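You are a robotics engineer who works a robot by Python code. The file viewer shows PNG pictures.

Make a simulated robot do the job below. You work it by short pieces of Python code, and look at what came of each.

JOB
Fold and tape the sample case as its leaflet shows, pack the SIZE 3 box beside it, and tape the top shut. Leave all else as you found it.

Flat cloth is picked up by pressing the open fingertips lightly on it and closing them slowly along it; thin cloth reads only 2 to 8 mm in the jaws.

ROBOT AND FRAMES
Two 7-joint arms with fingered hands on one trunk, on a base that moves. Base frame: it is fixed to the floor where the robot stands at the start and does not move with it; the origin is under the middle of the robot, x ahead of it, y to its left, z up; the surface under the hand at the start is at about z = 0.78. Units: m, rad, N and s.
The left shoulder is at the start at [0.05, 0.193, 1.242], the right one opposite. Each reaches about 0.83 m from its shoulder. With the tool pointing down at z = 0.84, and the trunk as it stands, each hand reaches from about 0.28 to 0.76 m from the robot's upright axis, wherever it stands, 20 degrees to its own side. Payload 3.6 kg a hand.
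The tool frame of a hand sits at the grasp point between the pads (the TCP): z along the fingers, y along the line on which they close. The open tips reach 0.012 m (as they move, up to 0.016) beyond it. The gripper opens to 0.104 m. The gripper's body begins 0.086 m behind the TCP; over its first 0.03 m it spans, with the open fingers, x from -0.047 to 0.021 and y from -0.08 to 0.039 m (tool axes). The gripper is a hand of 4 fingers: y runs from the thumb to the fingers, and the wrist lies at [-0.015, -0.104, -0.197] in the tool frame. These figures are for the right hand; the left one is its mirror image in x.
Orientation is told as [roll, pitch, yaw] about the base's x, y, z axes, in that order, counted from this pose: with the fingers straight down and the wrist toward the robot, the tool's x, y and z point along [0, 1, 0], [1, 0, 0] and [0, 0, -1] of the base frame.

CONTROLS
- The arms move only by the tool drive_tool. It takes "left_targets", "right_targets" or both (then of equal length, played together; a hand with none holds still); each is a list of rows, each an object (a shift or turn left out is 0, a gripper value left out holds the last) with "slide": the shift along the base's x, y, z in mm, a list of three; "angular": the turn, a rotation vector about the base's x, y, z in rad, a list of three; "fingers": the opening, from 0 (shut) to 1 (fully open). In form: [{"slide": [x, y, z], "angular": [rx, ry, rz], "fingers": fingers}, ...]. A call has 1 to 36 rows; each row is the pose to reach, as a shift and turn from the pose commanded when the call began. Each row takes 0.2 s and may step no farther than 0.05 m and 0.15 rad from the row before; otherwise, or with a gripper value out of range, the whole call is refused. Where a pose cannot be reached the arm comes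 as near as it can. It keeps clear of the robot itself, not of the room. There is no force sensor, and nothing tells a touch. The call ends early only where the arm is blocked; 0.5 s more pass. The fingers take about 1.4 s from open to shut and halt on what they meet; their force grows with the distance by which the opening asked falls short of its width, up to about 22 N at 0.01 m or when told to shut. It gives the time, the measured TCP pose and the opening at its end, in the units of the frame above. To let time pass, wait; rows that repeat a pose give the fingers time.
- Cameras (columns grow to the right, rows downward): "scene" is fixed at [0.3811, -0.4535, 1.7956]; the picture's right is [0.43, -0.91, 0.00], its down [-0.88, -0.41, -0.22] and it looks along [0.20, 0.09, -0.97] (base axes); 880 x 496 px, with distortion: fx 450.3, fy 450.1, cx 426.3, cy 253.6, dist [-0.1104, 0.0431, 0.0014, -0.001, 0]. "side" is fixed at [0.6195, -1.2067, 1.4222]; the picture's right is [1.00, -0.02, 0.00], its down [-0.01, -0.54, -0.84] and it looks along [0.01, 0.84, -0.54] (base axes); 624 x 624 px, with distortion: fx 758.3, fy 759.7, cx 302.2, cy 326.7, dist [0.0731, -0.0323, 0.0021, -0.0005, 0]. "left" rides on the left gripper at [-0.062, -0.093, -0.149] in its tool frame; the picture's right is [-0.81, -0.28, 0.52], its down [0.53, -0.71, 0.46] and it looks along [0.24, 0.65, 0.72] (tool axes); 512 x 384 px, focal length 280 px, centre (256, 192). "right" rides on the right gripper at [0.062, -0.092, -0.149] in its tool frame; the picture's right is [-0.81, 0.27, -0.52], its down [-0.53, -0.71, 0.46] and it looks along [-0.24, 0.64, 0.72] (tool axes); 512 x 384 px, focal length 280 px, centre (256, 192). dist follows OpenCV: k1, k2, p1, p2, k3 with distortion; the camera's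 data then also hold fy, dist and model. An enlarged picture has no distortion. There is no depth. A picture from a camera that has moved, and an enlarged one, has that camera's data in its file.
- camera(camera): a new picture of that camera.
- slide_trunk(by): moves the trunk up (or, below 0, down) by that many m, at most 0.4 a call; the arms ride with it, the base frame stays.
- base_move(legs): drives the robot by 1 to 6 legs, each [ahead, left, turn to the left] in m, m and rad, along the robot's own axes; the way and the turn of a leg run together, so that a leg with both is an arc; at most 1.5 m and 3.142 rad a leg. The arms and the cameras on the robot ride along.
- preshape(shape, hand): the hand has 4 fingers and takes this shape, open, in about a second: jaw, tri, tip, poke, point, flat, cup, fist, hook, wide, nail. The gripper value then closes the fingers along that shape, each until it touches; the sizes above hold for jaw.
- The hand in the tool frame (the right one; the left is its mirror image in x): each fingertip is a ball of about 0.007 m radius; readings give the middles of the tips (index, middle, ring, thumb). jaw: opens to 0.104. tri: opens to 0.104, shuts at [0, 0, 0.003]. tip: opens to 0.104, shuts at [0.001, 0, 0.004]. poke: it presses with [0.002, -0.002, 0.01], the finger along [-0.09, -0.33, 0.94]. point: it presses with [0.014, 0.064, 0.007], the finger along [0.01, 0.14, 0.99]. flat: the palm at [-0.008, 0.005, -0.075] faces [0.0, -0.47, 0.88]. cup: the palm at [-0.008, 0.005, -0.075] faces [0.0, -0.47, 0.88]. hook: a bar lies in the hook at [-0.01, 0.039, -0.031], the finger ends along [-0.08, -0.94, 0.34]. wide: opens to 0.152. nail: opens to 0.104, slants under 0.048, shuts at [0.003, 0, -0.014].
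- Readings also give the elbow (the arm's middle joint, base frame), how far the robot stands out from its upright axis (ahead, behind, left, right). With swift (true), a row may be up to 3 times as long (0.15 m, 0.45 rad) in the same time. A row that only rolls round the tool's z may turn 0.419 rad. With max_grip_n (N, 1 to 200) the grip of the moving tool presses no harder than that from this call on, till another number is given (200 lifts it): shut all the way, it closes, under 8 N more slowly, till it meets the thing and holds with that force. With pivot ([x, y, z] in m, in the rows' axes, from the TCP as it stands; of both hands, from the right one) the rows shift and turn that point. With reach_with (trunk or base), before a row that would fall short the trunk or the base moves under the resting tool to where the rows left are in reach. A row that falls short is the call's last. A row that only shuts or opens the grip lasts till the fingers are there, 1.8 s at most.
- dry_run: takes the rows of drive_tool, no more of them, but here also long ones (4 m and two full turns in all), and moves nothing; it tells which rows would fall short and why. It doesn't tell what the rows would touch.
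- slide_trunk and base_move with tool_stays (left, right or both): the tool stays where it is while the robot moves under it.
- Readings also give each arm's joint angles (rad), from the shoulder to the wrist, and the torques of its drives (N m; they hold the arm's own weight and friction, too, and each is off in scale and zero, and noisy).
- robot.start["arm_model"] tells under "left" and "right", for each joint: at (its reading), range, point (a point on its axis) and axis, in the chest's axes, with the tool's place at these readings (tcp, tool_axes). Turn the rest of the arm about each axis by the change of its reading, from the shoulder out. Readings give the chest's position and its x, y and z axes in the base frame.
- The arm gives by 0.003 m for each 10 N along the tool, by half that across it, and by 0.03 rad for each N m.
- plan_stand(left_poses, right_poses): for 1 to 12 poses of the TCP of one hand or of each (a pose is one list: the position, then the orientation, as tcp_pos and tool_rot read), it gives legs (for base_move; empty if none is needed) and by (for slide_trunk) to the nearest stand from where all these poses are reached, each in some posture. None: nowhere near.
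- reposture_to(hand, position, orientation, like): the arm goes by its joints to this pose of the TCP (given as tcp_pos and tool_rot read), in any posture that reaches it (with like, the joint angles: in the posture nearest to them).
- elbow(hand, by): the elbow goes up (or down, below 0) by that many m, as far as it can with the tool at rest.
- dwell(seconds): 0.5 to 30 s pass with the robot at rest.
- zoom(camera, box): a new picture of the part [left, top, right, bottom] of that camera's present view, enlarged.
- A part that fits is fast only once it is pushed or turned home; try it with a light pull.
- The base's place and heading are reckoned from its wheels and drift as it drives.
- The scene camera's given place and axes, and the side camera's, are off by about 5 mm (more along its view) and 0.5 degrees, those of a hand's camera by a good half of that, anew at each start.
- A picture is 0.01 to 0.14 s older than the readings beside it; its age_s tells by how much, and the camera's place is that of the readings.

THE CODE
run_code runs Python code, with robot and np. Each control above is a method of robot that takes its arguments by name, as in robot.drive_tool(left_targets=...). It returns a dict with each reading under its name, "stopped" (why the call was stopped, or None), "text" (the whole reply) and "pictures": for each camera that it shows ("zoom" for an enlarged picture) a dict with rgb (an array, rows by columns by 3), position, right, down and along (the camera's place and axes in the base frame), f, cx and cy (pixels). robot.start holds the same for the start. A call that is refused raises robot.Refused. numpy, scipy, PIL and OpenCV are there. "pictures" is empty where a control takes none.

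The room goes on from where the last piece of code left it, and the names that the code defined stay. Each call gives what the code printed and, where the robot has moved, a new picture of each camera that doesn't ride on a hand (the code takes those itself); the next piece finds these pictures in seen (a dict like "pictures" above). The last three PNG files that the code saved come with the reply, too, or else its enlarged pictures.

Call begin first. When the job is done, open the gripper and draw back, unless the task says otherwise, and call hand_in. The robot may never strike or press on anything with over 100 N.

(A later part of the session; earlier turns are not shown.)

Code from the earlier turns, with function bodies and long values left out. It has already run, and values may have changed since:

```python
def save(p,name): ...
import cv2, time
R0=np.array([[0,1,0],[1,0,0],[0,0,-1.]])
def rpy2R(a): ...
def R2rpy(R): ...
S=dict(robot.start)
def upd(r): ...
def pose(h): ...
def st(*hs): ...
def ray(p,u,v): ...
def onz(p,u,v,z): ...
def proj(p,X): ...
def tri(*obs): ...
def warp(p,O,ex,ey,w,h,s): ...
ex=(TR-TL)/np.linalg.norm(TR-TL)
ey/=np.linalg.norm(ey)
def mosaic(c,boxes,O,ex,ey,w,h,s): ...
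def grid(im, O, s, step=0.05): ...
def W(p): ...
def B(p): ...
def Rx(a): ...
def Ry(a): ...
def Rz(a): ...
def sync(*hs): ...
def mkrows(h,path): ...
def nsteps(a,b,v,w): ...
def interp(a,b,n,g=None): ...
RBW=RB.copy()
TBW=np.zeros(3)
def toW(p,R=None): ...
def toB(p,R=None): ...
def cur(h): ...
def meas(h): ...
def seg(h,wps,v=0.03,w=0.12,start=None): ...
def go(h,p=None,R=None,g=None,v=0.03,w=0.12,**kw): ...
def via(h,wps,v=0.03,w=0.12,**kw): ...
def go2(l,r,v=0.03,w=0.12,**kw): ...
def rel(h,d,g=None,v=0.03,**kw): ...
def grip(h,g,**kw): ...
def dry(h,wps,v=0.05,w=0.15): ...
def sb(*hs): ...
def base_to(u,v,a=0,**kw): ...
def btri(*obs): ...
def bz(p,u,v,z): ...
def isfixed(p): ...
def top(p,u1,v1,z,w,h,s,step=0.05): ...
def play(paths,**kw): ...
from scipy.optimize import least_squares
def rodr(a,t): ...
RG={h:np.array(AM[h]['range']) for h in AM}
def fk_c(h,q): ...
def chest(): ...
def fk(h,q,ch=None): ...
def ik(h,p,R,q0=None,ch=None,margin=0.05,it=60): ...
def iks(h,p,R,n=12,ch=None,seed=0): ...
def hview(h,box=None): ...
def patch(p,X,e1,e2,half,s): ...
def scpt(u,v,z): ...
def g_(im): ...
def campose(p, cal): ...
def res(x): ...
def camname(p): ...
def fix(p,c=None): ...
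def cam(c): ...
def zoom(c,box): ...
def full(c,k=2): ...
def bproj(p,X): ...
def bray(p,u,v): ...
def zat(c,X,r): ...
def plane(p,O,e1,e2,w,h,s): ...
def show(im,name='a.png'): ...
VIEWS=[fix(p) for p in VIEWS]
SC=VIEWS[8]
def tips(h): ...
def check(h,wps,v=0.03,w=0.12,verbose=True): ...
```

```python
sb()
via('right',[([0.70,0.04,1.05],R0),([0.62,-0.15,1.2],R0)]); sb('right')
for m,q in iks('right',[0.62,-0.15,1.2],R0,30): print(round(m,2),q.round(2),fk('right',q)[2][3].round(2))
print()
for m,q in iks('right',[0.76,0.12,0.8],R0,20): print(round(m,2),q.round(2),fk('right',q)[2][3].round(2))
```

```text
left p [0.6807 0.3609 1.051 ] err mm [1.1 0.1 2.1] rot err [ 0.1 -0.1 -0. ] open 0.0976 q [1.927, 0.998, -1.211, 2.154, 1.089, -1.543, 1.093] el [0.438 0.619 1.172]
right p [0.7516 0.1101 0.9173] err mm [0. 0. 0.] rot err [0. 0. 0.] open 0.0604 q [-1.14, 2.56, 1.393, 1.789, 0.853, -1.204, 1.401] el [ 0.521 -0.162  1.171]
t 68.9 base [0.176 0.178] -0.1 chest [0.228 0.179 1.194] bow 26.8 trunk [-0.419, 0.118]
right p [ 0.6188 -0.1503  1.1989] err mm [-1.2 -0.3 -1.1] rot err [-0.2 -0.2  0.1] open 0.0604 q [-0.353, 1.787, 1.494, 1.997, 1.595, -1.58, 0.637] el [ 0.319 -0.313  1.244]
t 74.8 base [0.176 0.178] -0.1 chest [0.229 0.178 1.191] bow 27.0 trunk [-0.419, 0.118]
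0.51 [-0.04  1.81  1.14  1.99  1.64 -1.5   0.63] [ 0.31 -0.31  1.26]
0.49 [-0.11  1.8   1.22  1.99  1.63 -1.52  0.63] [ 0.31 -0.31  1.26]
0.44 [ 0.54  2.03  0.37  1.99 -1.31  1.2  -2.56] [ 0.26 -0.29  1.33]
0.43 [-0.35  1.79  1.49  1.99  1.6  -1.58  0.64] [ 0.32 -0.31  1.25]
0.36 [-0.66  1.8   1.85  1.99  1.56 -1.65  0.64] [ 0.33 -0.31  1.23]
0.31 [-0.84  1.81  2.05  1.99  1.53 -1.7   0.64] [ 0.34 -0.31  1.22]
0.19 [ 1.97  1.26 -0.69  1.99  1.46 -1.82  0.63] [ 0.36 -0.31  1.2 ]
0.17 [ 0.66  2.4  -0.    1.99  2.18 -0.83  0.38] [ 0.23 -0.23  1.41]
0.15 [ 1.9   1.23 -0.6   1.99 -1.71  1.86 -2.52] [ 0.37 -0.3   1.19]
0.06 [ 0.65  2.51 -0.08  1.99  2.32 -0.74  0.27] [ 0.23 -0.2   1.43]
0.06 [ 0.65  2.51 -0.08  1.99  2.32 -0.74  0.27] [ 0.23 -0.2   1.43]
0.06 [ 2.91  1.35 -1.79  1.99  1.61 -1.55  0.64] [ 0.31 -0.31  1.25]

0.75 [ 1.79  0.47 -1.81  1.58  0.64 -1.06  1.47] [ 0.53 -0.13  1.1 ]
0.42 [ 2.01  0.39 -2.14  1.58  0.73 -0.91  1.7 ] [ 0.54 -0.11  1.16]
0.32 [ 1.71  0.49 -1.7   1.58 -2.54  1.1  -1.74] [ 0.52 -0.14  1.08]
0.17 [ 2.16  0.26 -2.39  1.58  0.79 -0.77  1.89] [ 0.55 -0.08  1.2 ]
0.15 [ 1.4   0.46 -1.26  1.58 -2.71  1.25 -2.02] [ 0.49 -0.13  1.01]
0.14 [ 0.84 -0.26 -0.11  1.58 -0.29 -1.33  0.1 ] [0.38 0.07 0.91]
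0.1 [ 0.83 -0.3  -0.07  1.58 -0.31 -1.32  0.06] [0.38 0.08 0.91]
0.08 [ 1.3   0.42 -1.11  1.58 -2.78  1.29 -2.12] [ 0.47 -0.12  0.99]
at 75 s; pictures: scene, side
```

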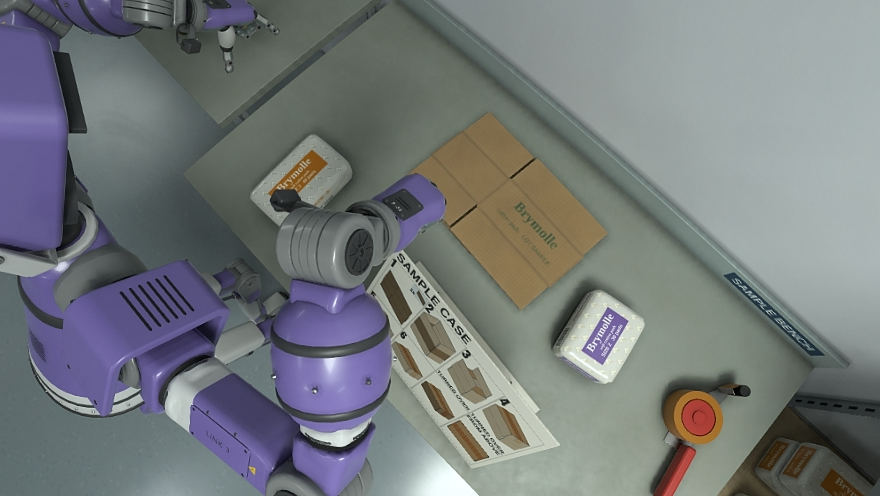

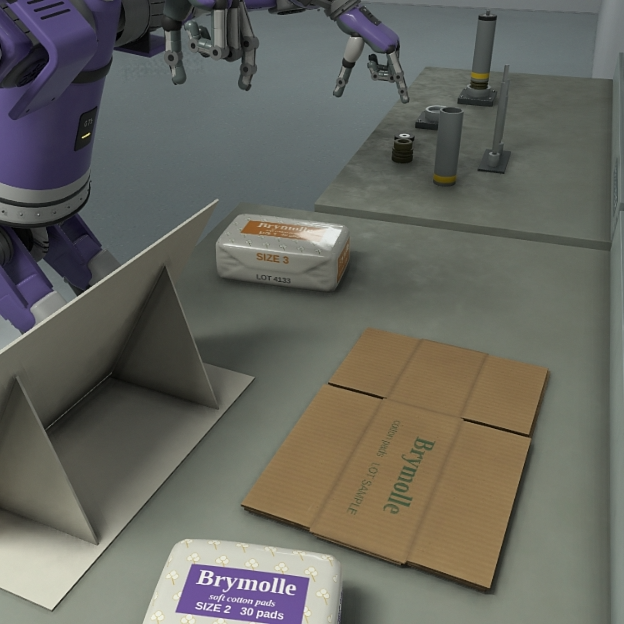

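```python
LF0=np.array([0.6035,-0.1263,1.0458]); LFx=B(ex); LFy=B(ey)
def dleaf(X):
    d=X-LF0; a=np.clip(d@LFx,0,0.425); b=np.clip(d@LFy,0,0.30); return np.linalg.norm(d-a[...,None]*LFx-b[...,None]*LFy,axis=-1)
def armballs(h,q,ch=None):
    p,R,pts=fk(h,q,ch); out=[]
    for t in np.linspace(0,1,5): out.append(np.r_[pts[1]*(1-t)+pts[3]*t,0.055+0.012*(t==1)])
    for t,r in ((0.25,0.055),(0.5,0.065),(0.65,0.068),(0.8,0.06),(1,0.052)): out.append(np.r_[pts[3]*(1-t)+pts[5]*t,r])
    s=1 if h=='right' else -1
    for x,r in (([-0.015,-0.07,-0.152],0.047),([-0.015,-0.03,-0.11],0.04),([-0.012,0.01,-0.08],0.038),([0.062,-0.092,-0.149],0.025),([-0.01,0.05,-0.02],0.03),([0,-0.05,-0.02],0.02)):
        out.append(np.r_[p+R@(np.array(x)*[s,1,1]),r])
    return np.array(out)
def clear(h,q):
    b=armballs(h,q); return round(float((dleaf(b[:,:3])-b[:,3]).min()),3)
def check(h,wps,v=0.03,w=0.12,verbose=True,q=None,start=None):
    q=np.array(S[h+'_joint angles'] if q is None else q); worst=(9,None); fails=[]; cl=9
    for i,(p,R,g) in enumerate(seg(h,wps,v,w,start=start)):
        pb,Rb=toB(p,R); q,e=ik(h,pb,Rb,q,margin=0.03)
        m=np.minimum(q-RG[h][:,0],RG[h][:,1]-q); cl=min(cl,clear(h,q))
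        if m.min()<worst[0]: worst=(round(float(m.min()),2),'j%d row %d'%(m.argmin()+1,i))
        if e>1e-3: fails.append((i,round(e,3)))
    if verbose: print(h,'worst',worst,'fails',fails[:6],'leaf',cl,'q_end',q.round(2),'elbow',fk(h,q)[2][3].round(2))
    return not fails
_sb=sb
def sb(*hs):
    _sb(*hs); print('leaf clearance',clear('right',S['right_joint angles']))
def repost(h,p,R,like):
    pw,Rw=toW(p,R); r=upd(robot.reposture_to(hand=h,position=[float(x) for x in pw],orientation=[float(x) for x in R2rpy(Rw)],like=[float(x) for x in like])); sync(h); print('repost',r['stopped'])
q,e=ik('right',[0.66,-0.10,1.2],R0,[2.3,1.2,-1.1,2,1.5,-1.7,0.63]); print(q,e)
repost('right',[0.66,-0.10,1.2],R0,q); sb()
```

```text
[ 2.2904  1.1422 -1.1251  1.9317  1.4473 -1.702   0.7441] 3.717457886438814e-06
repost None
left p [0.6811 0.3602 1.0521] err mm [ 1.5 -0.6  3.2] rot err [ 0.1 -0.2 -0. ] open 0.0976 q [1.909, 0.998, -1.208, 2.154, 1.08, -1.539, 1.091] el [0.438 0.618 1.172]
right p [ 0.6602 -0.1002  1.2013] err mm [0. 0. 0.] rot err [0. 0. 0.] open 0.0604 q [2.185, 1.127, -1.023, 1.937, 1.412, -1.733, 0.738] el [ 0.397 -0.284  1.228]
t 82.5 base [0.176 0.178] -0.1 chest [0.227 0.178 1.197] bow 26.4 trunk [-0.421, 0.115]
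leaf clearance 0.158
at 83 s; pictures: scene, side
```

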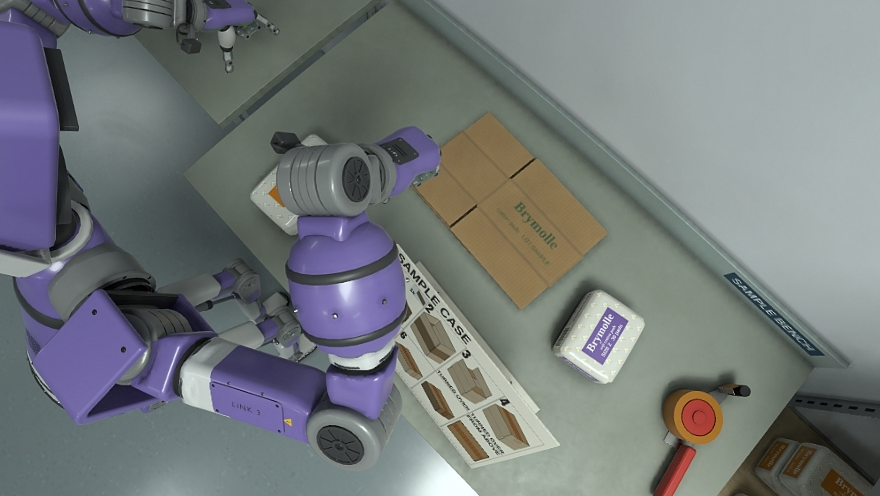

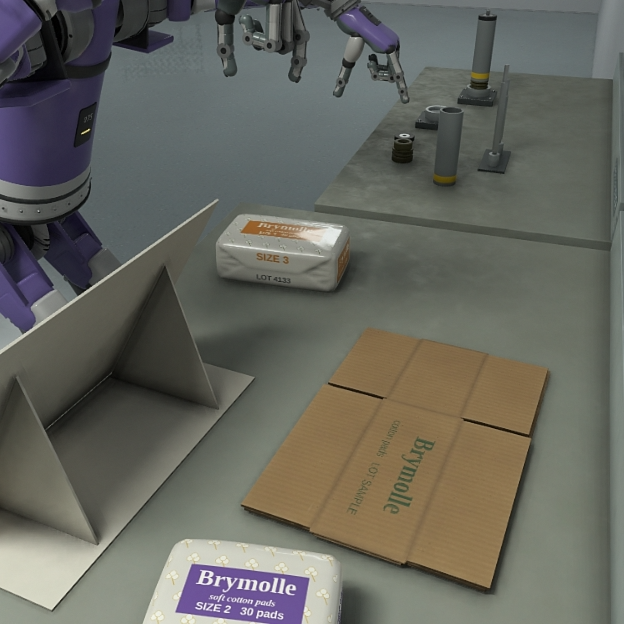

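```python
def bv(p,x,y,v):
    o,d=bray(p,x,y); return (o+d*(v-o[1])/d[1]).round(4)
def bu(p,x,y,u):
    o,d=bray(p,x,y); return (o+d*(u-o[0])/d[0]).round(4)
go('right',[0.68,0.0,1.12])
r=upd(robot.slide_trunk(by=0.08)); sync(); sb()
z=zoom('side',[0,100,260,360]); show(z,'a.png'); sdz=z
z=zoom('scene',[0,180,400,480]); show(z,'b.png'); scz=z
print(btri((cam('side'),314,205),(cam('scene'),220,123)))
```

```text
left p [0.6792 0.3602 1.1279] err mm [0. 0. 0.] rot err [0. 0. 0.] open 0.0976 q [1.367, 0.815, -0.812, 2.025, 0.888, -1.695, 0.883] el [0.423 0.585 1.195]
right p [ 0.6819 -0.0001  1.1971] err mm [0. 0. 0.] rot err [0. 0. 0.] open 0.0604 q [1.546, 0.763, -0.794, 1.958, 0.997, -1.81, 0.866] el [ 0.447 -0.215  1.232]
t 88.3 base [0.176 0.178] -0.1 chest [0.192 0.179 1.284] bow 15.0 trunk [-0.501, 0.035]
leaf clearance 0.168
(array([0.5392, 0.4861, 0.7722]), [0.0028, 0.0028])
at 92 s; pictures: scene, side, a.png, b.png
```

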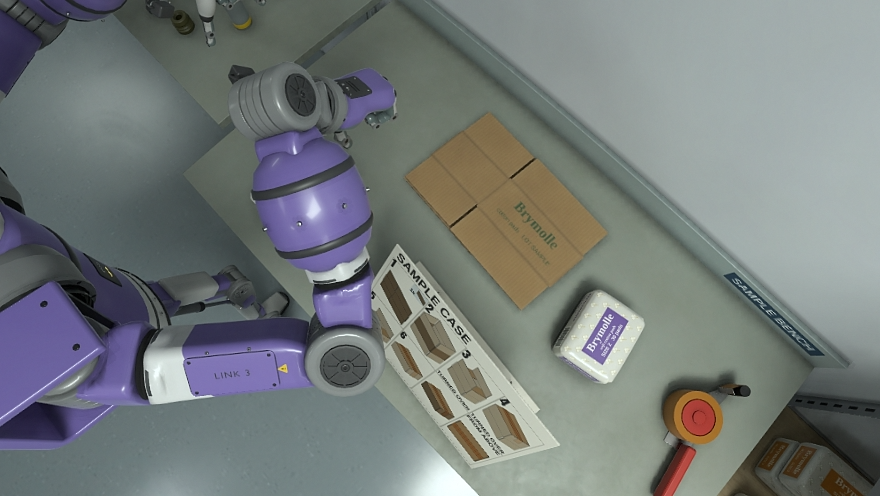

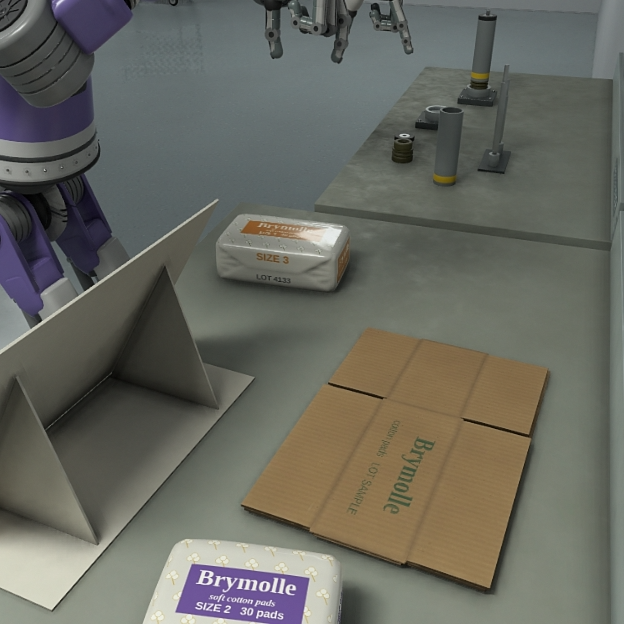

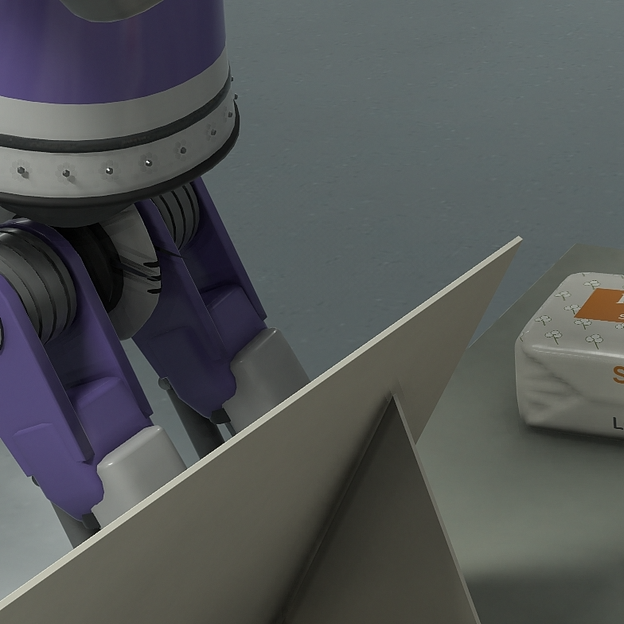

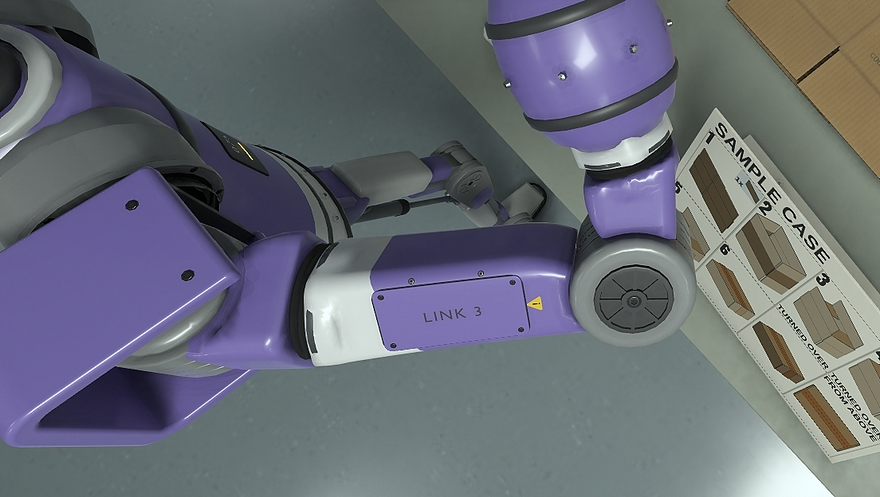

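```python
print(bv(sdz,240,110,0.18),bv(sdz,305,375,0.26))
def chp(u,v,z,yaw=0):
    dx=np.interp(z,[1.144,1.195,1.244,1.284,1.31],[0.063,0.052,0.036,0.016,0.0]); bow=np.interp(z,[1.144,1.195,1.244,1.284,1.31],[30.5,26.7,21.4,15,8])
    return np.array([u,v,z])+Rz(yaw)@[dx,0,0],Rz(yaw)@Ry(bow)
QG=np.array([1.6,0.7,-1.3,1.8,0.9,-1.3,0.9])
def family(h,p,R,ch,n=14,seed=1):
    rg=np.random.default_rng(seed); out=[]
    for i in range(n):
        q0=QG+rg.normal(0,1,7)*[0.5,0.2,0.7,0.2,0.5,0.3,0.8]*(i>0)
        q,e=ik(h,p,R,np.clip(q0,RG[h][:,0]+.1,RG[h][:,1]-.1),ch)
        if e<1e-3:
            b=armballs(h,q,ch); out.append((round(float(min((q-RG[h][:,0]).min(),(RG[h][:,1]-q).min())),2),round(float((dleaf(b[:,:3])-b[:,3]).min()),3),q.round(2),b[4,:3].round(2)))
    return sorted(out,key=lambda x:-x[0])
def rep(name,h,p,R,ch,k=2):
    f=family(h,np.array(p),R,ch)
    if not f: print(name,'NONE'); return
    print(name,f[0]); g=max([x for x in f if x[0]>0.15] or f,key=lambda x:x[1]); 
    if h=='right' and k>1: print('    bestclear',g)
for ch in (chp(0.25,0.24,1.28),chp(0.25,0.24,1.23)):
    print(ch[0])
    rep('drag0','right',[0.825,0.025,0.80],R0,ch); rep('drag1','right',[0.825,0.39,0.80],Rz(0)@R0,ch)
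    rep('drag0L','left',[0.825,0.025,0.80],R0,ch); rep('drag1L','left',[0.825,0.39,0.80],Rz(0)@R0,ch)
    rep('pick','right',[0.58,0.18,0.82],Rz(93)@R0,ch); rep('park','right',[0.82,-0.18,0.82],Rz(0)@R0,ch); rep('park2','right',[0.82,-0.18,0.82],Rz(30)@R0,ch)
    rep('openR','right',[0.72,0.0,0.79],Rx(25)@R0,ch); rep('openL','left',[0.72,0.42,0.79],Rx(-25)@R0,ch)
    rep('parkL','left',[1.0,0.33,0.82],R0,ch);rep('parkL','left',[0.98,0.37,0.82],Ry(-25)@Rz(-90)@R0,ch)
```

```text
[0.2436 0.18   0.9694] [0.2145 0.26   0.7082]
[0.268 0.24  1.28 ]
drag0 (1.08, 0.004, array([ 1.19,  0.68, -1.42,  1.28,  0.56, -0.72,  1.01]), array([ 0.5 , -0.13,  1.12]))
    bestclear (0.78, 0.035, array([ 0.73,  0.38, -0.45,  1.28,  0.31, -0.96,  0.35]), array([ 0.44, -0.06,  1.02]))
drag1 NONE
drag0L NONE
drag1L (0.96, 0.455, array([ 1.2 ,  0.56, -1.44,  1.29,  0.48, -0.83,  1.11]), array([0.51, 0.57, 1.11]))
pick (0.66, 0.046, array([ 1.29,  0.8 , -1.74,  1.86,  1.43, -0.61, -0.7 ]), array([ 0.49, -0.16,  1.14]))
    bestclear (0.34, 0.115, array([ 0.3 ,  0.16, -0.23,  1.86,  0.8 , -1.66, -1.23]), array([0.32, 0.  , 0.97]))
park (0.96, -0.031, array([ 1.24,  0.93, -1.45,  0.99,  1.36, -0.43,  0.16]), array([ 0.46, -0.18,  1.16]))
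    bestclear (0.39, -0.012, array([ 1.6 ,  0.87, -2.18,  1.  ,  1.8 , -0.18,  0.16]), array([ 0.5 , -0.18,  1.21]))
park2 (0.49, -0.033, array([ 1.15,  0.72, -0.92,  0.52,  1.81, -0.85, -1.16]), array([ 0.49, -0.14,  1.13]))
    bestclear (0.47, -0.02, array([ 1.31,  0.76, -1.54,  0.52,  2.39, -0.73, -1.26]), array([ 0.5 , -0.15,  1.15]))
openR (0.99, -0.055, array([ 1.  ,  1.03, -1.45,  1.52,  0.8 , -0.21,  1.04]), array([ 0.41, -0.21,  1.14]))
    bestclear (0.75, -0.029, array([ 0.32,  0.34,  0.08,  1.52,  0.83, -0.99, -0.09]), array([ 0.33, -0.06,  0.98]))
openL (0.92, 0.528, array([ 0.92,  0.93, -1.34,  1.6 ,  0.52, -0.37,  1.27]), array([0.42, 0.67, 1.11]))
parkL NONE
parkL NONE
[0.2906 0.24   1.23  ]
drag0 (0.97, -0.012, array([ 1.32,  0.81, -1.35,  1.55,  0.57, -0.88,  1.02]), array([ 0.5 , -0.16,  1.08]))
    bestclear (0.9, 0.009, array([ 0.86,  0.55, -0.56,  1.55,  0.38, -1.11,  0.51]), array([ 0.45, -0.1 ,  0.99]))
drag1 (0.19, 0.203, array([ 1.43, -0.21, -1.49,  0.84,  0.41, -1.11,  1.29]), array([0.57, 0.14, 1.07]))
    bestclear (0.16, 0.217, array([ 1.65, -0.24, -1.95,  0.84,  0.8 , -0.98,  1.51]), array([0.59, 0.15, 1.12]))
drag0L NONE
drag1L (0.96, 0.455, array([ 1.34,  0.67, -1.38,  1.55,  0.5 , -1.  ,  1.12]), array([0.52, 0.6 , 1.07]))
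pick (0.45, 0.029, array([ 1.41,  0.89, -1.63,  2.07,  1.34, -0.73, -0.54]), array([ 0.49, -0.18,  1.1 ]))
    bestclear (0.29, 0.096, array([ 0.44,  0.26, -0.29,  2.07,  0.9 , -1.72, -1.03]), array([ 0.35, -0.03,  0.92]))
park (1.23, -0.038, array([ 1.35,  1.09, -1.33,  1.28,  1.17, -0.56,  0.34]), array([ 0.45, -0.22,  1.13]))
    bestclear (0.44, -0.019, array([ 1.85,  1.06, -2.12,  1.28,  1.33, -0.31,  0.53]), array([ 0.48, -0.21,  1.19]))
park2 (0.94, -0.04, array([ 1.35,  1.  , -1.23,  0.98,  1.92, -0.73, -0.88]), array([ 0.47, -0.2 ,  1.12]))
    bestclear (0.53, -0.021, array([ 1.63,  1.01, -1.78,  0.98,  2.33, -0.59, -1.02]), array([ 0.49, -0.2 ,  1.15]))
openR (0.75, -0.059, array([ 1.05,  1.17, -1.3 ,  1.76,  0.77, -0.34,  1.07]), array([ 0.4 , -0.23,  1.11]))
    bestclear (0.75, -0.038, array([ 0.36,  0.53,  0.  ,  1.76,  0.87, -1.  ,  0.16]), array([ 0.33, -0.11,  0.95]))
openL (0.67, 0.528, array([ 1.02,  1.06, -1.25,  1.84,  0.53, -0.5 ,  1.29]), array([0.42, 0.69, 1.08]))
parkL NONE
parkL NONE
at 92 s; pictures: none, as the robot has not moved
```

```python
def match(p,ref,X,e1,e2,half=0.014,search=0.012,s=0.0005,thr=0.8):
    T=g_(patch(ref,X,e1,e2,half,s)); I=patch(p,X,e1,e2,half+search,s)
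    if T.std()<8 or (I.max(-1)==0).mean()>0.02: return None
    c=cv2.matchTemplate(g_(I),T,cv2.TM_CCOEFF_NORMED); y,x=np.unravel_index(c.argmax(),c.shape); n=(c.shape[0]-1)/2
    if c.max()<thr or min(x,y)==0 or max(x,y)==c.shape[0]-1: return None
    c2=c.copy(); c2[max(0,y-6):y+7,max(0,x-6):x+7]=-1
    if c2.max()>c.max()-0.05: return None
    dx=0.5*(c[y,x-1]-c[y,x+1])/(c[y,x-1]-2*c[y,x]+c[y,x+1]); dy=0.5*(c[y-1,x]-c[y+1,x])/(c[y-1,x]-2*c[y,x]+c[y+1,x])
    return bproj(p,X+(x+dx-n)*s*np.array(e1)+(y+dy-n)*s*np.array(e2))
LM=[]
for a in np.arange(0.025,0.41,0.025):
    for b in np.arange(0.02,0.28,0.025):
        X=LF0+a*LFx+b*LFy; obs=[(SC,*bproj(SC,X))]
        for i in (1,5,7):
            m=match(VIEWS[i],SC,X,LFx,LFy)
            if m is not None: obs.append((VIEWS[i],*m))
        if len(obs)>1:
            Y,e=btri(*obs)
            if max(e)<0.001: LM.append(Y)
LM=np.array(LM); c=LM.mean(0); n=np.linalg.svd(LM-c)[2][2]; d=(LM-c)@n; print(len(LM),n,d.std(),np.abs(d).max())
k=np.abs(d)<0.002; c=LM[k].mean(0); n=np.linalg.svd(LM[k]-c)[2][2]; print(n,((LM[k]-c)@n).std(),(LF0-c)@n)
LFx=LFx-n*(LFx@n); LFx/=np.linalg.norm(LFx); LFy=LFy-n*(LFy@n)-LFx*(LFy@LFx); LFy/=np.linalg.norm(LFy); LF0=LF0-n*((LF0-c)@n)
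MARKS=[(SC,LF0+a*LFx+b*LFy,LFx,LFy) for a in np.arange(0.025,0.41,0.025) for b in np.arange(0.02,0.28,0.025)]
def register(pics,apply=True,extra=[],search=0.02):
    global RBW,TBW
    obs=[]
    for p in pics:
        for ref,X,e1,e2 in MARKS+extra:
            if (X-p['b']['position'])@p['b']['along']<0.05: continue
            m=match(p,ref,X,e1,e2,search=search)
            if m is not None: obs.append((X,*bray(p,*m)))
    c0=np.r_[meas('left')[0][:2]/2+meas('right')[0][:2]/2,0]
    def f(x):
        out=[]
        for X,o,d in obs:
            Rr=Rz(np.degrees(x[2])); o2=Rr@(o-c0)+c0+[x[0],x[1],0]; d2=Rr@d; e=(X-o2)-d2*((X-o2)@d2); out+=list(e/0.0007)
        return np.array(out+[x[2]/0.01])
    if len(obs)<5: print('too few',len(obs)); return
    s=least_squares(f,np.zeros(3),loss='cauchy',x_scale=0.001); r=np.linalg.norm(f(s.x)[:-1].reshape(-1,3),axis=1)*0.7
    print('register n',len(obs),'du,dv mm',(s.x[:2]*1000).round(1),'dyaw',np.degrees(s.x[2]).round(2),'median res mm',np.median(r).round(2))
    if apply:
        Rr=Rz(np.degrees(s.x[2])); t=c0+[s.x[0],s.x[1],0]-Rr@c0   # true = Rr*old + t
        RBW=RBW@Rr.T; TBW=TBW-RBW@t
register([VIEWS[5]],apply=False); register([VIEWS[7]],apply=False)
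```

```text
57 [ 0.8632 -0.1042 -0.4939] 0.0001994430461431298 0.0006788931506988535
[ 0.8632 -0.1042 -0.4939] 0.0001994430461431298 0.0011646186660259057
register n 6 du,dv mm [ 0.2 -0.1] dyaw -0.03 median res mm 0.13
register n 58 du,dv mm [-0.4  0.2] dyaw 0.06 median res mm 0.27
at 92 s; pictures: none, as the robot has not moved
```

```python
go2(([0.72,0.25,0.98],R0),([0.60,-0.22,1.25],R0))
upd(robot.preshape(shape='wide',hand='left')); upd(robot.dwell(seconds=1))
ims=[]
def toolview(h,c='side',r=0.13):
    p,R=meas(h); z=zat(c,p+R@[0,0,-0.04],r); im=plane(z,p+R@[0,-0.11,-0.12],R[:,1],R[:,2],440,320,0.0005)
    for y in range(-100,101,20): cv2.line(im,((y+110)*2,0),((y+110)*2,320),(255,255,0) if y==0 else (150,150,60),1)
    for zz in range(-100,41,20): cv2.line(im,(0,(zz+120)*2),(440,(zz+120)*2),(255,255,0) if zz==0 else (150,150,60),1)
    return im
for g in (1,0.92,0.85,0.78,0.7,0.6):
    grip('left',g); print(g,S['left_opening'],S['left_fingertips']); ims.append(toolview('left'))
show(np.vstack([np.hstack(ims[:3]),np.hstack(ims[3:])])); grip('left',1); sb()
```

```text
1 0.1517 [[-0.0061, 0.083, -0.0151], [0.0102, 0.0827, -0.0135], [0.0281, 0.084, -0.0165], [-0.0007, -0.0828, -0.0155]]
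0.92 0.1408 [[-0.0058, 0.0745, -0.0083], [0.0114, 0.0761, -0.0076], [0.027, 0.0776, -0.011], [0.0004, -0.0754, -0.0077]]
0.85 0.1303 [[-0.0064, 0.0706, -0.0045], [0.0111, 0.0722, -0.0041], [0.0271, 0.0712, -0.0082], [0.0001, -0.0714, -0.0063]]
0.78 0.1205 [[-0.0065, 0.0641, -0.0007], [0.0108, 0.066, -0.0004], [0.0273, 0.0669, -0.0044], [-0.0001, -0.0663, -0.0032]]
0.7 0.0976 [[-0.0069, 0.0584, 0.0021], [0.0112, 0.0576, 0.003], [0.026, 0.061, -0.0005], [-0.0003, -0.052, 0.0041]]
0.6 0.0942 [[-0.0054, 0.0504, 0.0046], [0.0111, 0.0535, 0.0029], [0.026, 0.0537, 0.0003], [0.0004, -0.0502, 0.0044]]
left p [0.7213 0.2505 0.9829] err mm [1.3 0.5 2.9] rot err [-0.2 -0.   0.1] open 0.152 q [1.199, 0.496, -1.042, 1.751, 0.499, -1.475, 0.995] el [0.45  0.496 1.119]
right p [ 0.5982 -0.2191  1.2525] err mm [-1.8  0.9  2.5] rot err [ 0.1 -0.2  0.1] open 0.0604 q [1.435, 1.424, -0.539, 1.902, 1.45, -1.6, 0.403] el [ 0.274 -0.318  1.279]
t 107.0 base [0.176 0.178] -0.1 chest [0.192 0.179 1.283] bow 15.1 trunk [-0.501, 0.035]
leaf clearance 0.203
at 107 s; pictures: scene, side, a.png
```

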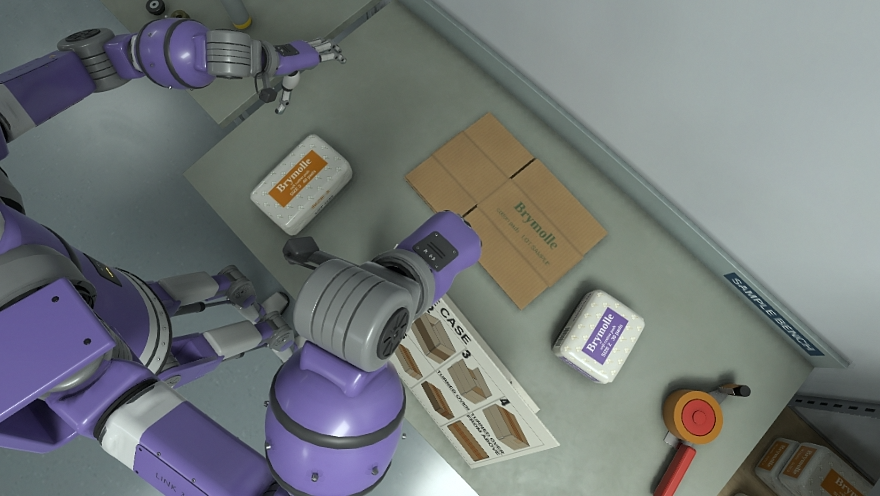

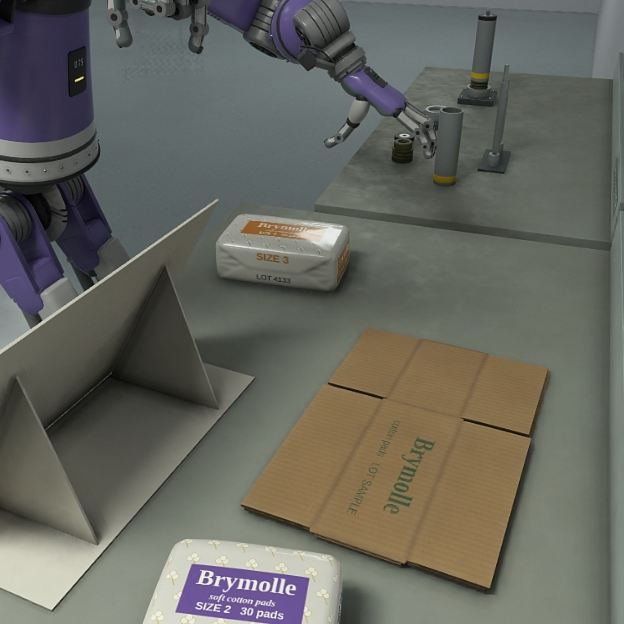

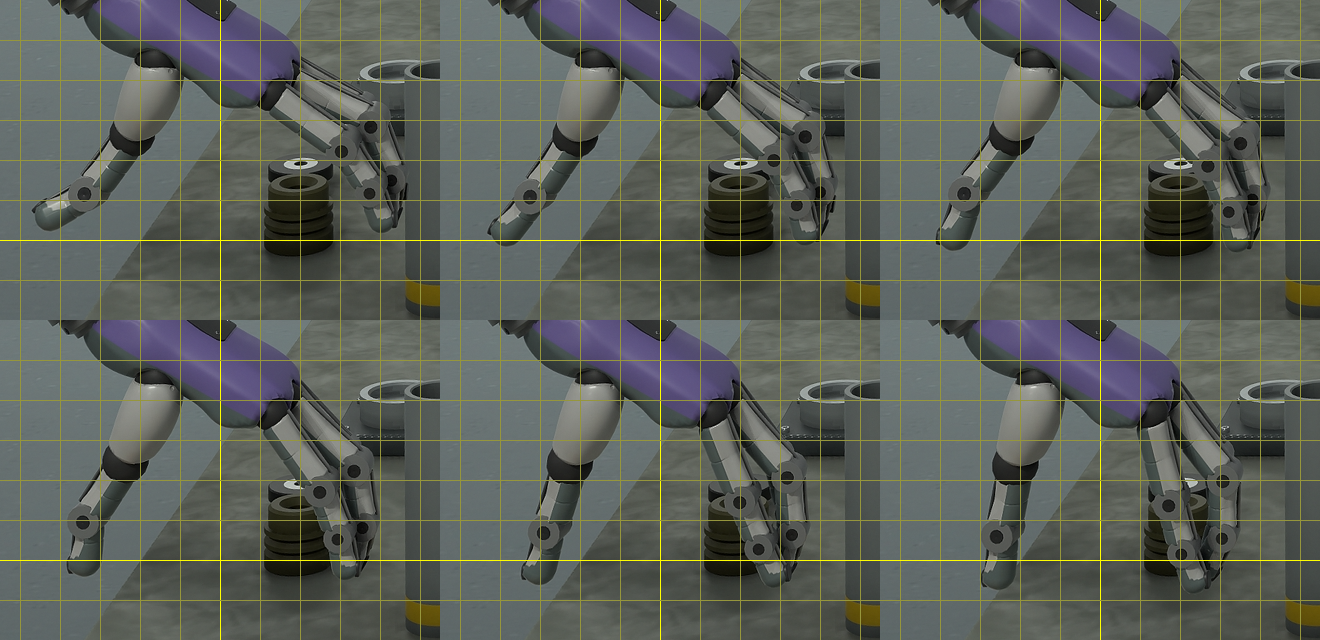

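```python
Rp=Rz(-87)@R0; pc=np.array([0.578,0.183,0])
wps=[([0.62,0.2,0.96],Rp),(pc+[0,0,0.90],Rp)]
check('left',wps); via('left',wps); go('left',pc+[0,0,0.862],v=0.015); sb('left')
show(zat('side',[0.58,0.19,0.85],0.15),'a.png'); show(cam('left'),'b.png'); print(tips('left'))
```

```text
left worst (0.59, 'j6 row 0') fails [] leaf 0.228 q_end [ 1.13  0.61 -1.23  1.77  1.32 -1.01 -0.55] elbow [0.42 0.53 1.11]
left p [0.5787 0.1823 0.8633] err mm [ 0.7 -0.7  1.3] rot err [0.1 0.  0.1] open 0.152 q [1.07, 0.583, -1.243, 1.688, 1.3, -0.962, -0.621] el [0.418 0.519 1.096]
t 111.6 base [0.176 0.178] -0.1 chest [0.191 0.178 1.283] bow 15.0 trunk [-0.501, 0.035]
leaf clearance 0.202
[[0.5764 0.0998 0.8783]
 [0.5942 0.0999 0.8764]
 [0.6099 0.1006 0.88  ]
 [0.5738 0.2665 0.8783]]
at 112 s; pictures: scene, side, a.png, b.png
```

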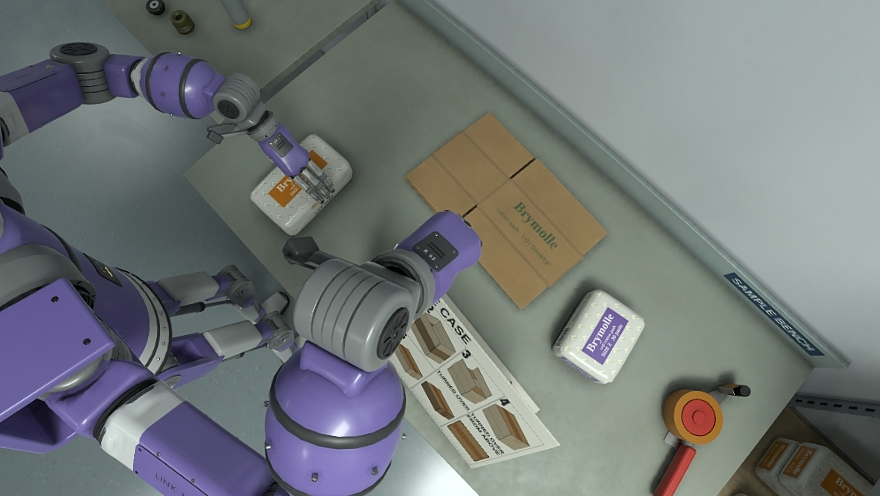

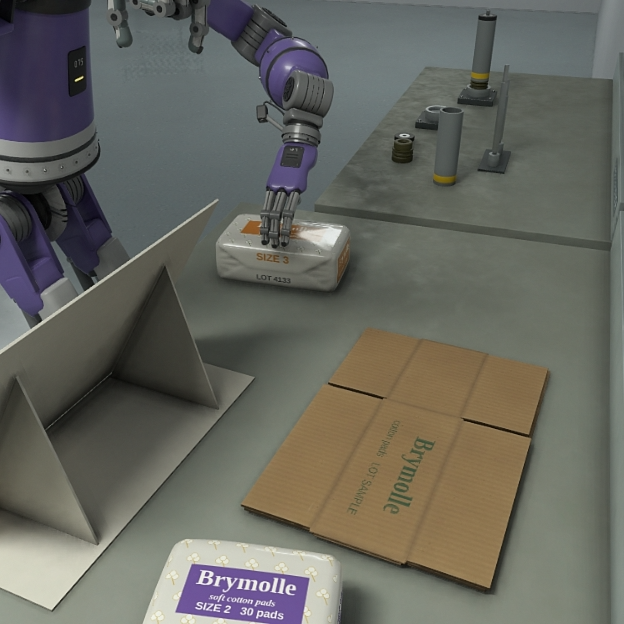

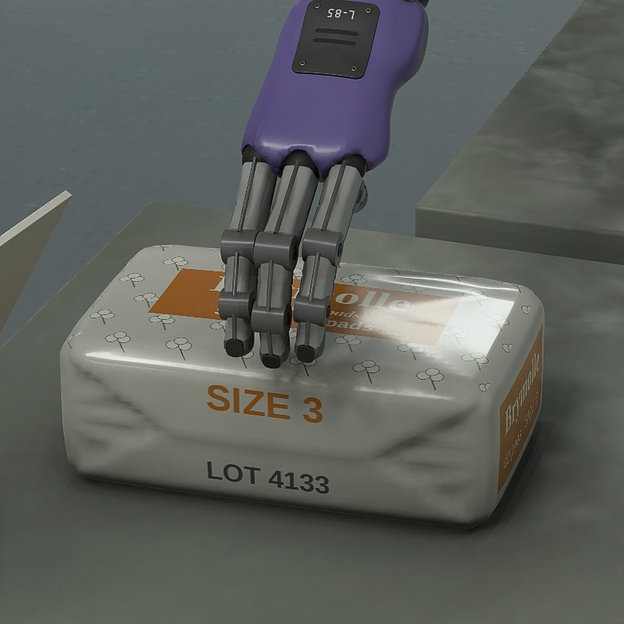

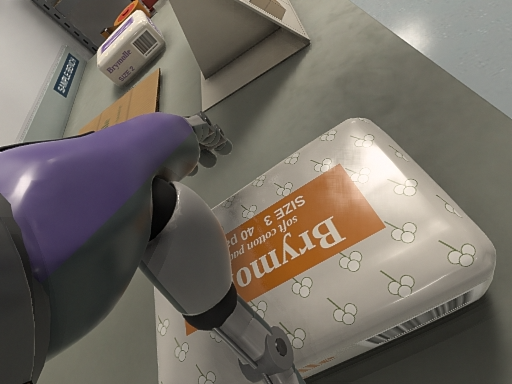

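```python
go('left',[0.575,0.185,0.833],v=0.008); sb('left'); print(S['left_fingertips'])
grip('left',0.6); print(S['left_opening'],S['left_fingertips'])
rel('left',[0,0,0.02],v=0.005); sb('left'); print(S['left_fingertips'],S['left_joint torques'])
show(zat('side',[0.58,0.19,0.85],0.15),'a.png'); show(cam('left'),'b.png')
```

```text
left p [0.5754 0.1853 0.8355] err mm [0.4 0.3 2.5] rot err [0.1 0.  0.1] open 0.152 q [1.026, 0.569, -1.253, 1.628, 1.293, -0.915, -0.681] el [0.411 0.517 1.087]
t 112.7 base [0.176 0.178] -0.1 chest [0.191 0.178 1.283] bow 15.0 trunk [-0.501, 0.035]
leaf clearance 0.202
[[-0.0069, 0.0823, -0.0151], [0.0109, 0.0831, -0.0132], [0.0266, 0.0833, -0.0168], [-0.0003, -0.0843, -0.0149]]
0.131 [[-0.0062, 0.0704, -0.0051], [0.0113, 0.07, -0.0036], [0.0272, 0.0702, -0.0071], [-0.001, -0.0737, -0.0072]]
left p [0.577  0.1855 0.8558] err mm [2.  0.5 2.8] rot err [ 0.1 -0.1  0.3] open 0.1272 q [1.051, 0.586, -1.241, 1.681, 1.292, -0.949, -0.637] el [0.411 0.518 1.094]
t 115.2 base [0.176 0.178] -0.1 chest [0.191 0.178 1.283] bow 15.0 trunk [-0.501, 0.035]
leaf clearance 0.201
[[-0.0059, 0.0689, -0.0037], [0.0109, 0.0687, -0.0023], [0.027, 0.0686, -0.0054], [-0.0011, -0.0732, -0.005]] [18.45, 0.36, 8.24, 5.22, 0.48, 0.79, 0.06]
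at 115 s; pictures: scene, side, a.png, b.png
```

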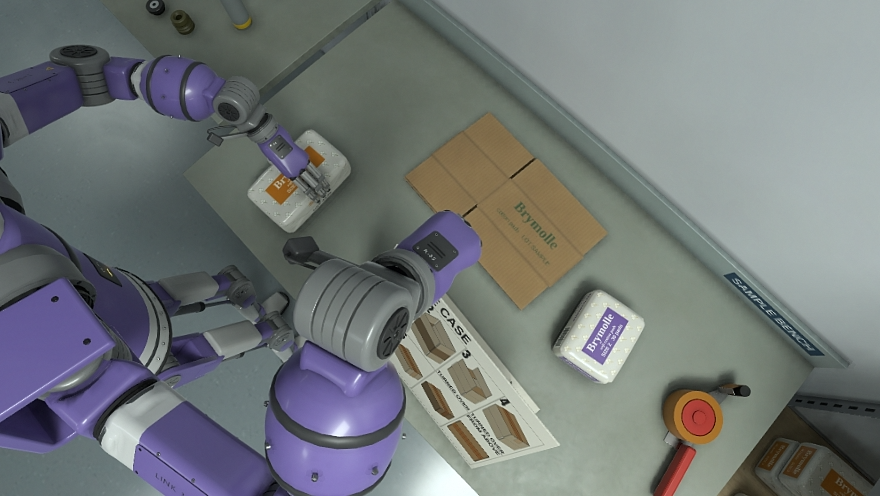

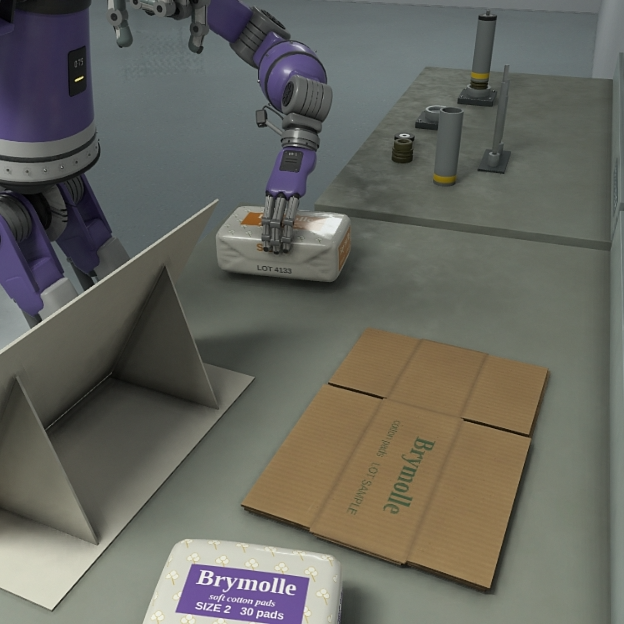

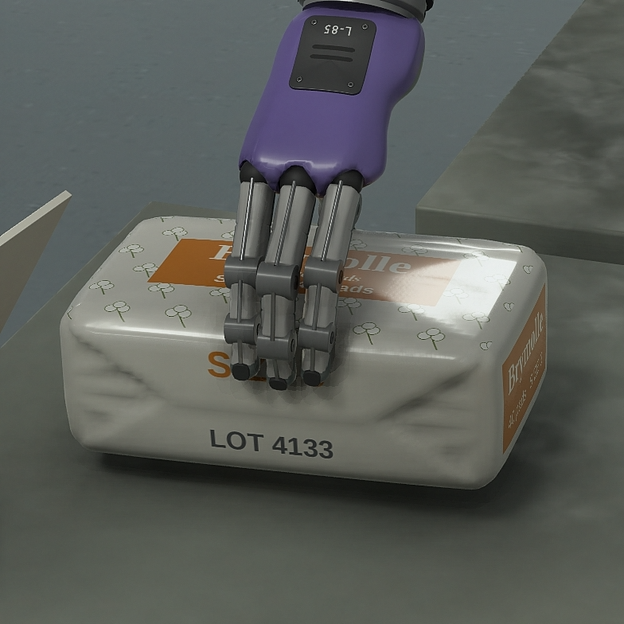

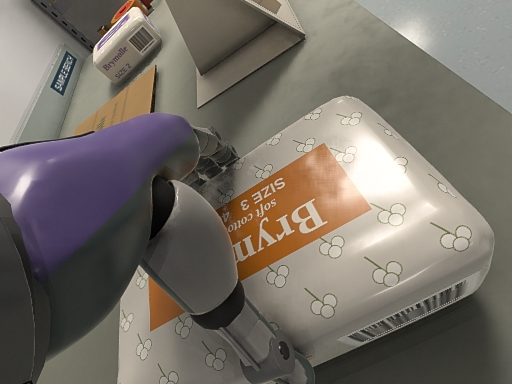

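```python
wps=[([0.65,0.24,0.862],Rz(-60)@R0),([0.76,0.30,0.862],R0)]
check('left',wps); via('left',wps,v=0.02,w=0.1); print(S['left_opening'],S['left_fingertips'])
r=base_to(0.28,0.2); sb()
r=upd(robot.slide_trunk(by=-0.07,tool_stays='both')); sync(); sb(); print(r['stopped'],S['left_opening'])
check('left',[([0.99,0.31,0.86],R0),([0.99,0.31,0.835],R0)])
```

```text
left worst (0.85, 'j2 row 12') fails [] leaf 0.254 q_end [ 1.    0.45 -0.94  1.39  0.38 -1.1   0.8 ] elbow [0.42 0.48 1.07]
0.1271 [[-0.0059, 0.0689, -0.0037], [0.0106, 0.0692, -0.002], [0.0273, 0.0686, -0.0054], [-0.0011, -0.0732, -0.005]]
base stop: stopped in leg 1: the robot was blocked (the scanner: something stands in the base's way); the commanded pose is now the measured one
left p [0.8282 0.3147 0.8634] err mm [0. 0. 0.] rot err [0. 0. 0.] open 0.1261 q [1.009, 0.452, -0.953, 1.393, 0.382, -1.105, 0.806] el [0.488 0.498 1.076]
right p [ 0.6669 -0.2053  1.2512] err mm [0. 0. 0.] rot err [0. 0. 0.] open 0.0604 q [1.433, 1.426, -0.541, 1.902, 1.45, -1.599, 0.403] el [ 0.344 -0.305  1.277]
t 123.3 base [0.245 0.189] -0.1 chest [0.26  0.191 1.285] bow 15.0 trunk [-0.501, 0.035]
leaf clearance 0.207
left p [0.8289 0.3142 0.8648] err mm [0. 0. 0.] rot err [0. 0. 0.] open 0.1261 q [1.196, 0.534, -0.859, 1.707, 0.429, -1.374, 0.817] el [0.518 0.526 1.009]
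right p [ 0.6669 -0.2042  1.2521] err mm [0. 0. 0.] rot err [0. 0. 0.] open 0.0604 q [1.855, 1.267, -0.435, 1.81, 1.433, -1.958, 0.387] el [ 0.422 -0.294  1.208]
t 125.1 base [0.245 0.189] -0.1 chest [0.294 0.193 1.208] bow 25.4 trunk [-0.431, 0.105]
leaf clearance 0.163
None 0.1261
left worst (0.33, 'j4 row 6') fails [] leaf 0.387 q_end [ 1.61  0.03 -0.85  0.37  0.58 -0.8   0.34] elbow [0.61 0.37 1.1 ]
at 125 s; pictures: scene, side
```

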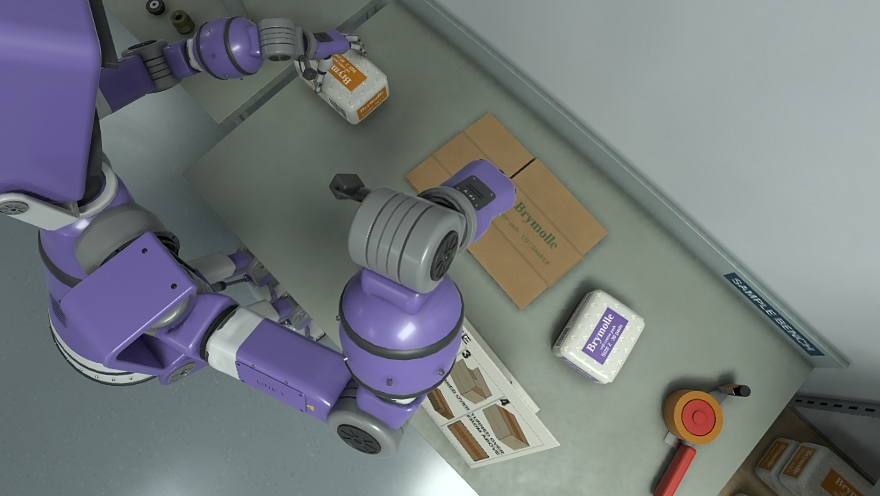

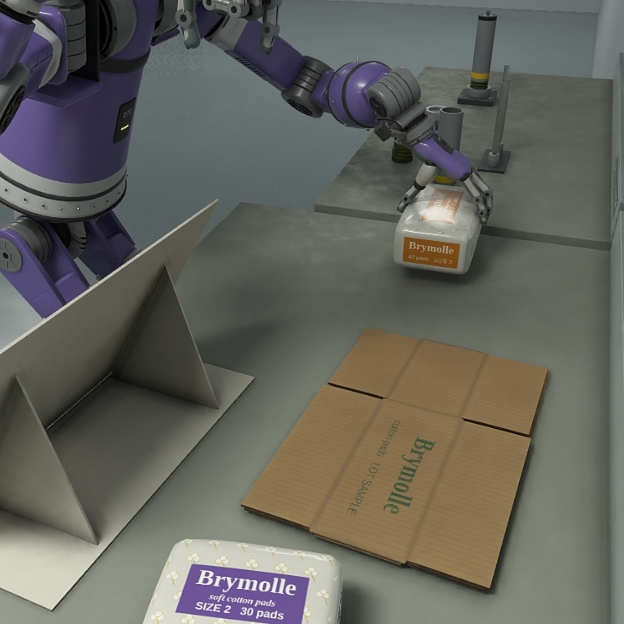

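```python
via('left',[([0.975,0.32,0.86],R0)],v=0.02); go('left',[0.975,0.32,0.835],v=0.006); sb('left'); print(S['left_fingertips'])
show(zat('side',[0.975,0.32,0.84],0.14),'a.png')
grip('left',1.0); print(S['left_opening'])
via('left',[([0.975,0.32,0.88],R0),([0.90,0.30,0.95],R0)],v=0.015); sb('left')
```

```text
left p [0.9741 0.3206 0.8392] err mm [-0.9  0.6  4.2] rot err [ 0.   0.1 -0.1] open 0.1263 q [1.513, 0.159, -0.831, 0.674, 0.525, -0.932, 0.424] el [0.593 0.41  1.071]
t 128.3 base [0.245 0.189] -0.1 chest [0.293 0.191 1.209] bow 25.3 trunk [-0.431, 0.105]
leaf clearance 0.163
[[-0.006, 0.0679, -0.0041], [0.0096, 0.069, -0.0014], [0.0268, 0.0683, -0.0033], [-0.0011, -0.0732, -0.005]]
0.1515
left p [0.9004 0.3003 0.9488] err mm [ 0.4  0.3 -1.2] rot err [ 0.  -0.1  0. ] open 0.1515 q [1.459, 0.384, -0.827, 1.428, 0.531, -1.433, 0.679] el [0.572 0.48  1.06 ]
t 132.5 base [0.245 0.189] -0.1 chest [0.294 0.193 1.209] bow 25.4 trunk [-0.431, 0.105]
leaf clearance 0.164
at 132 s; pictures: scene, side, a.png
```

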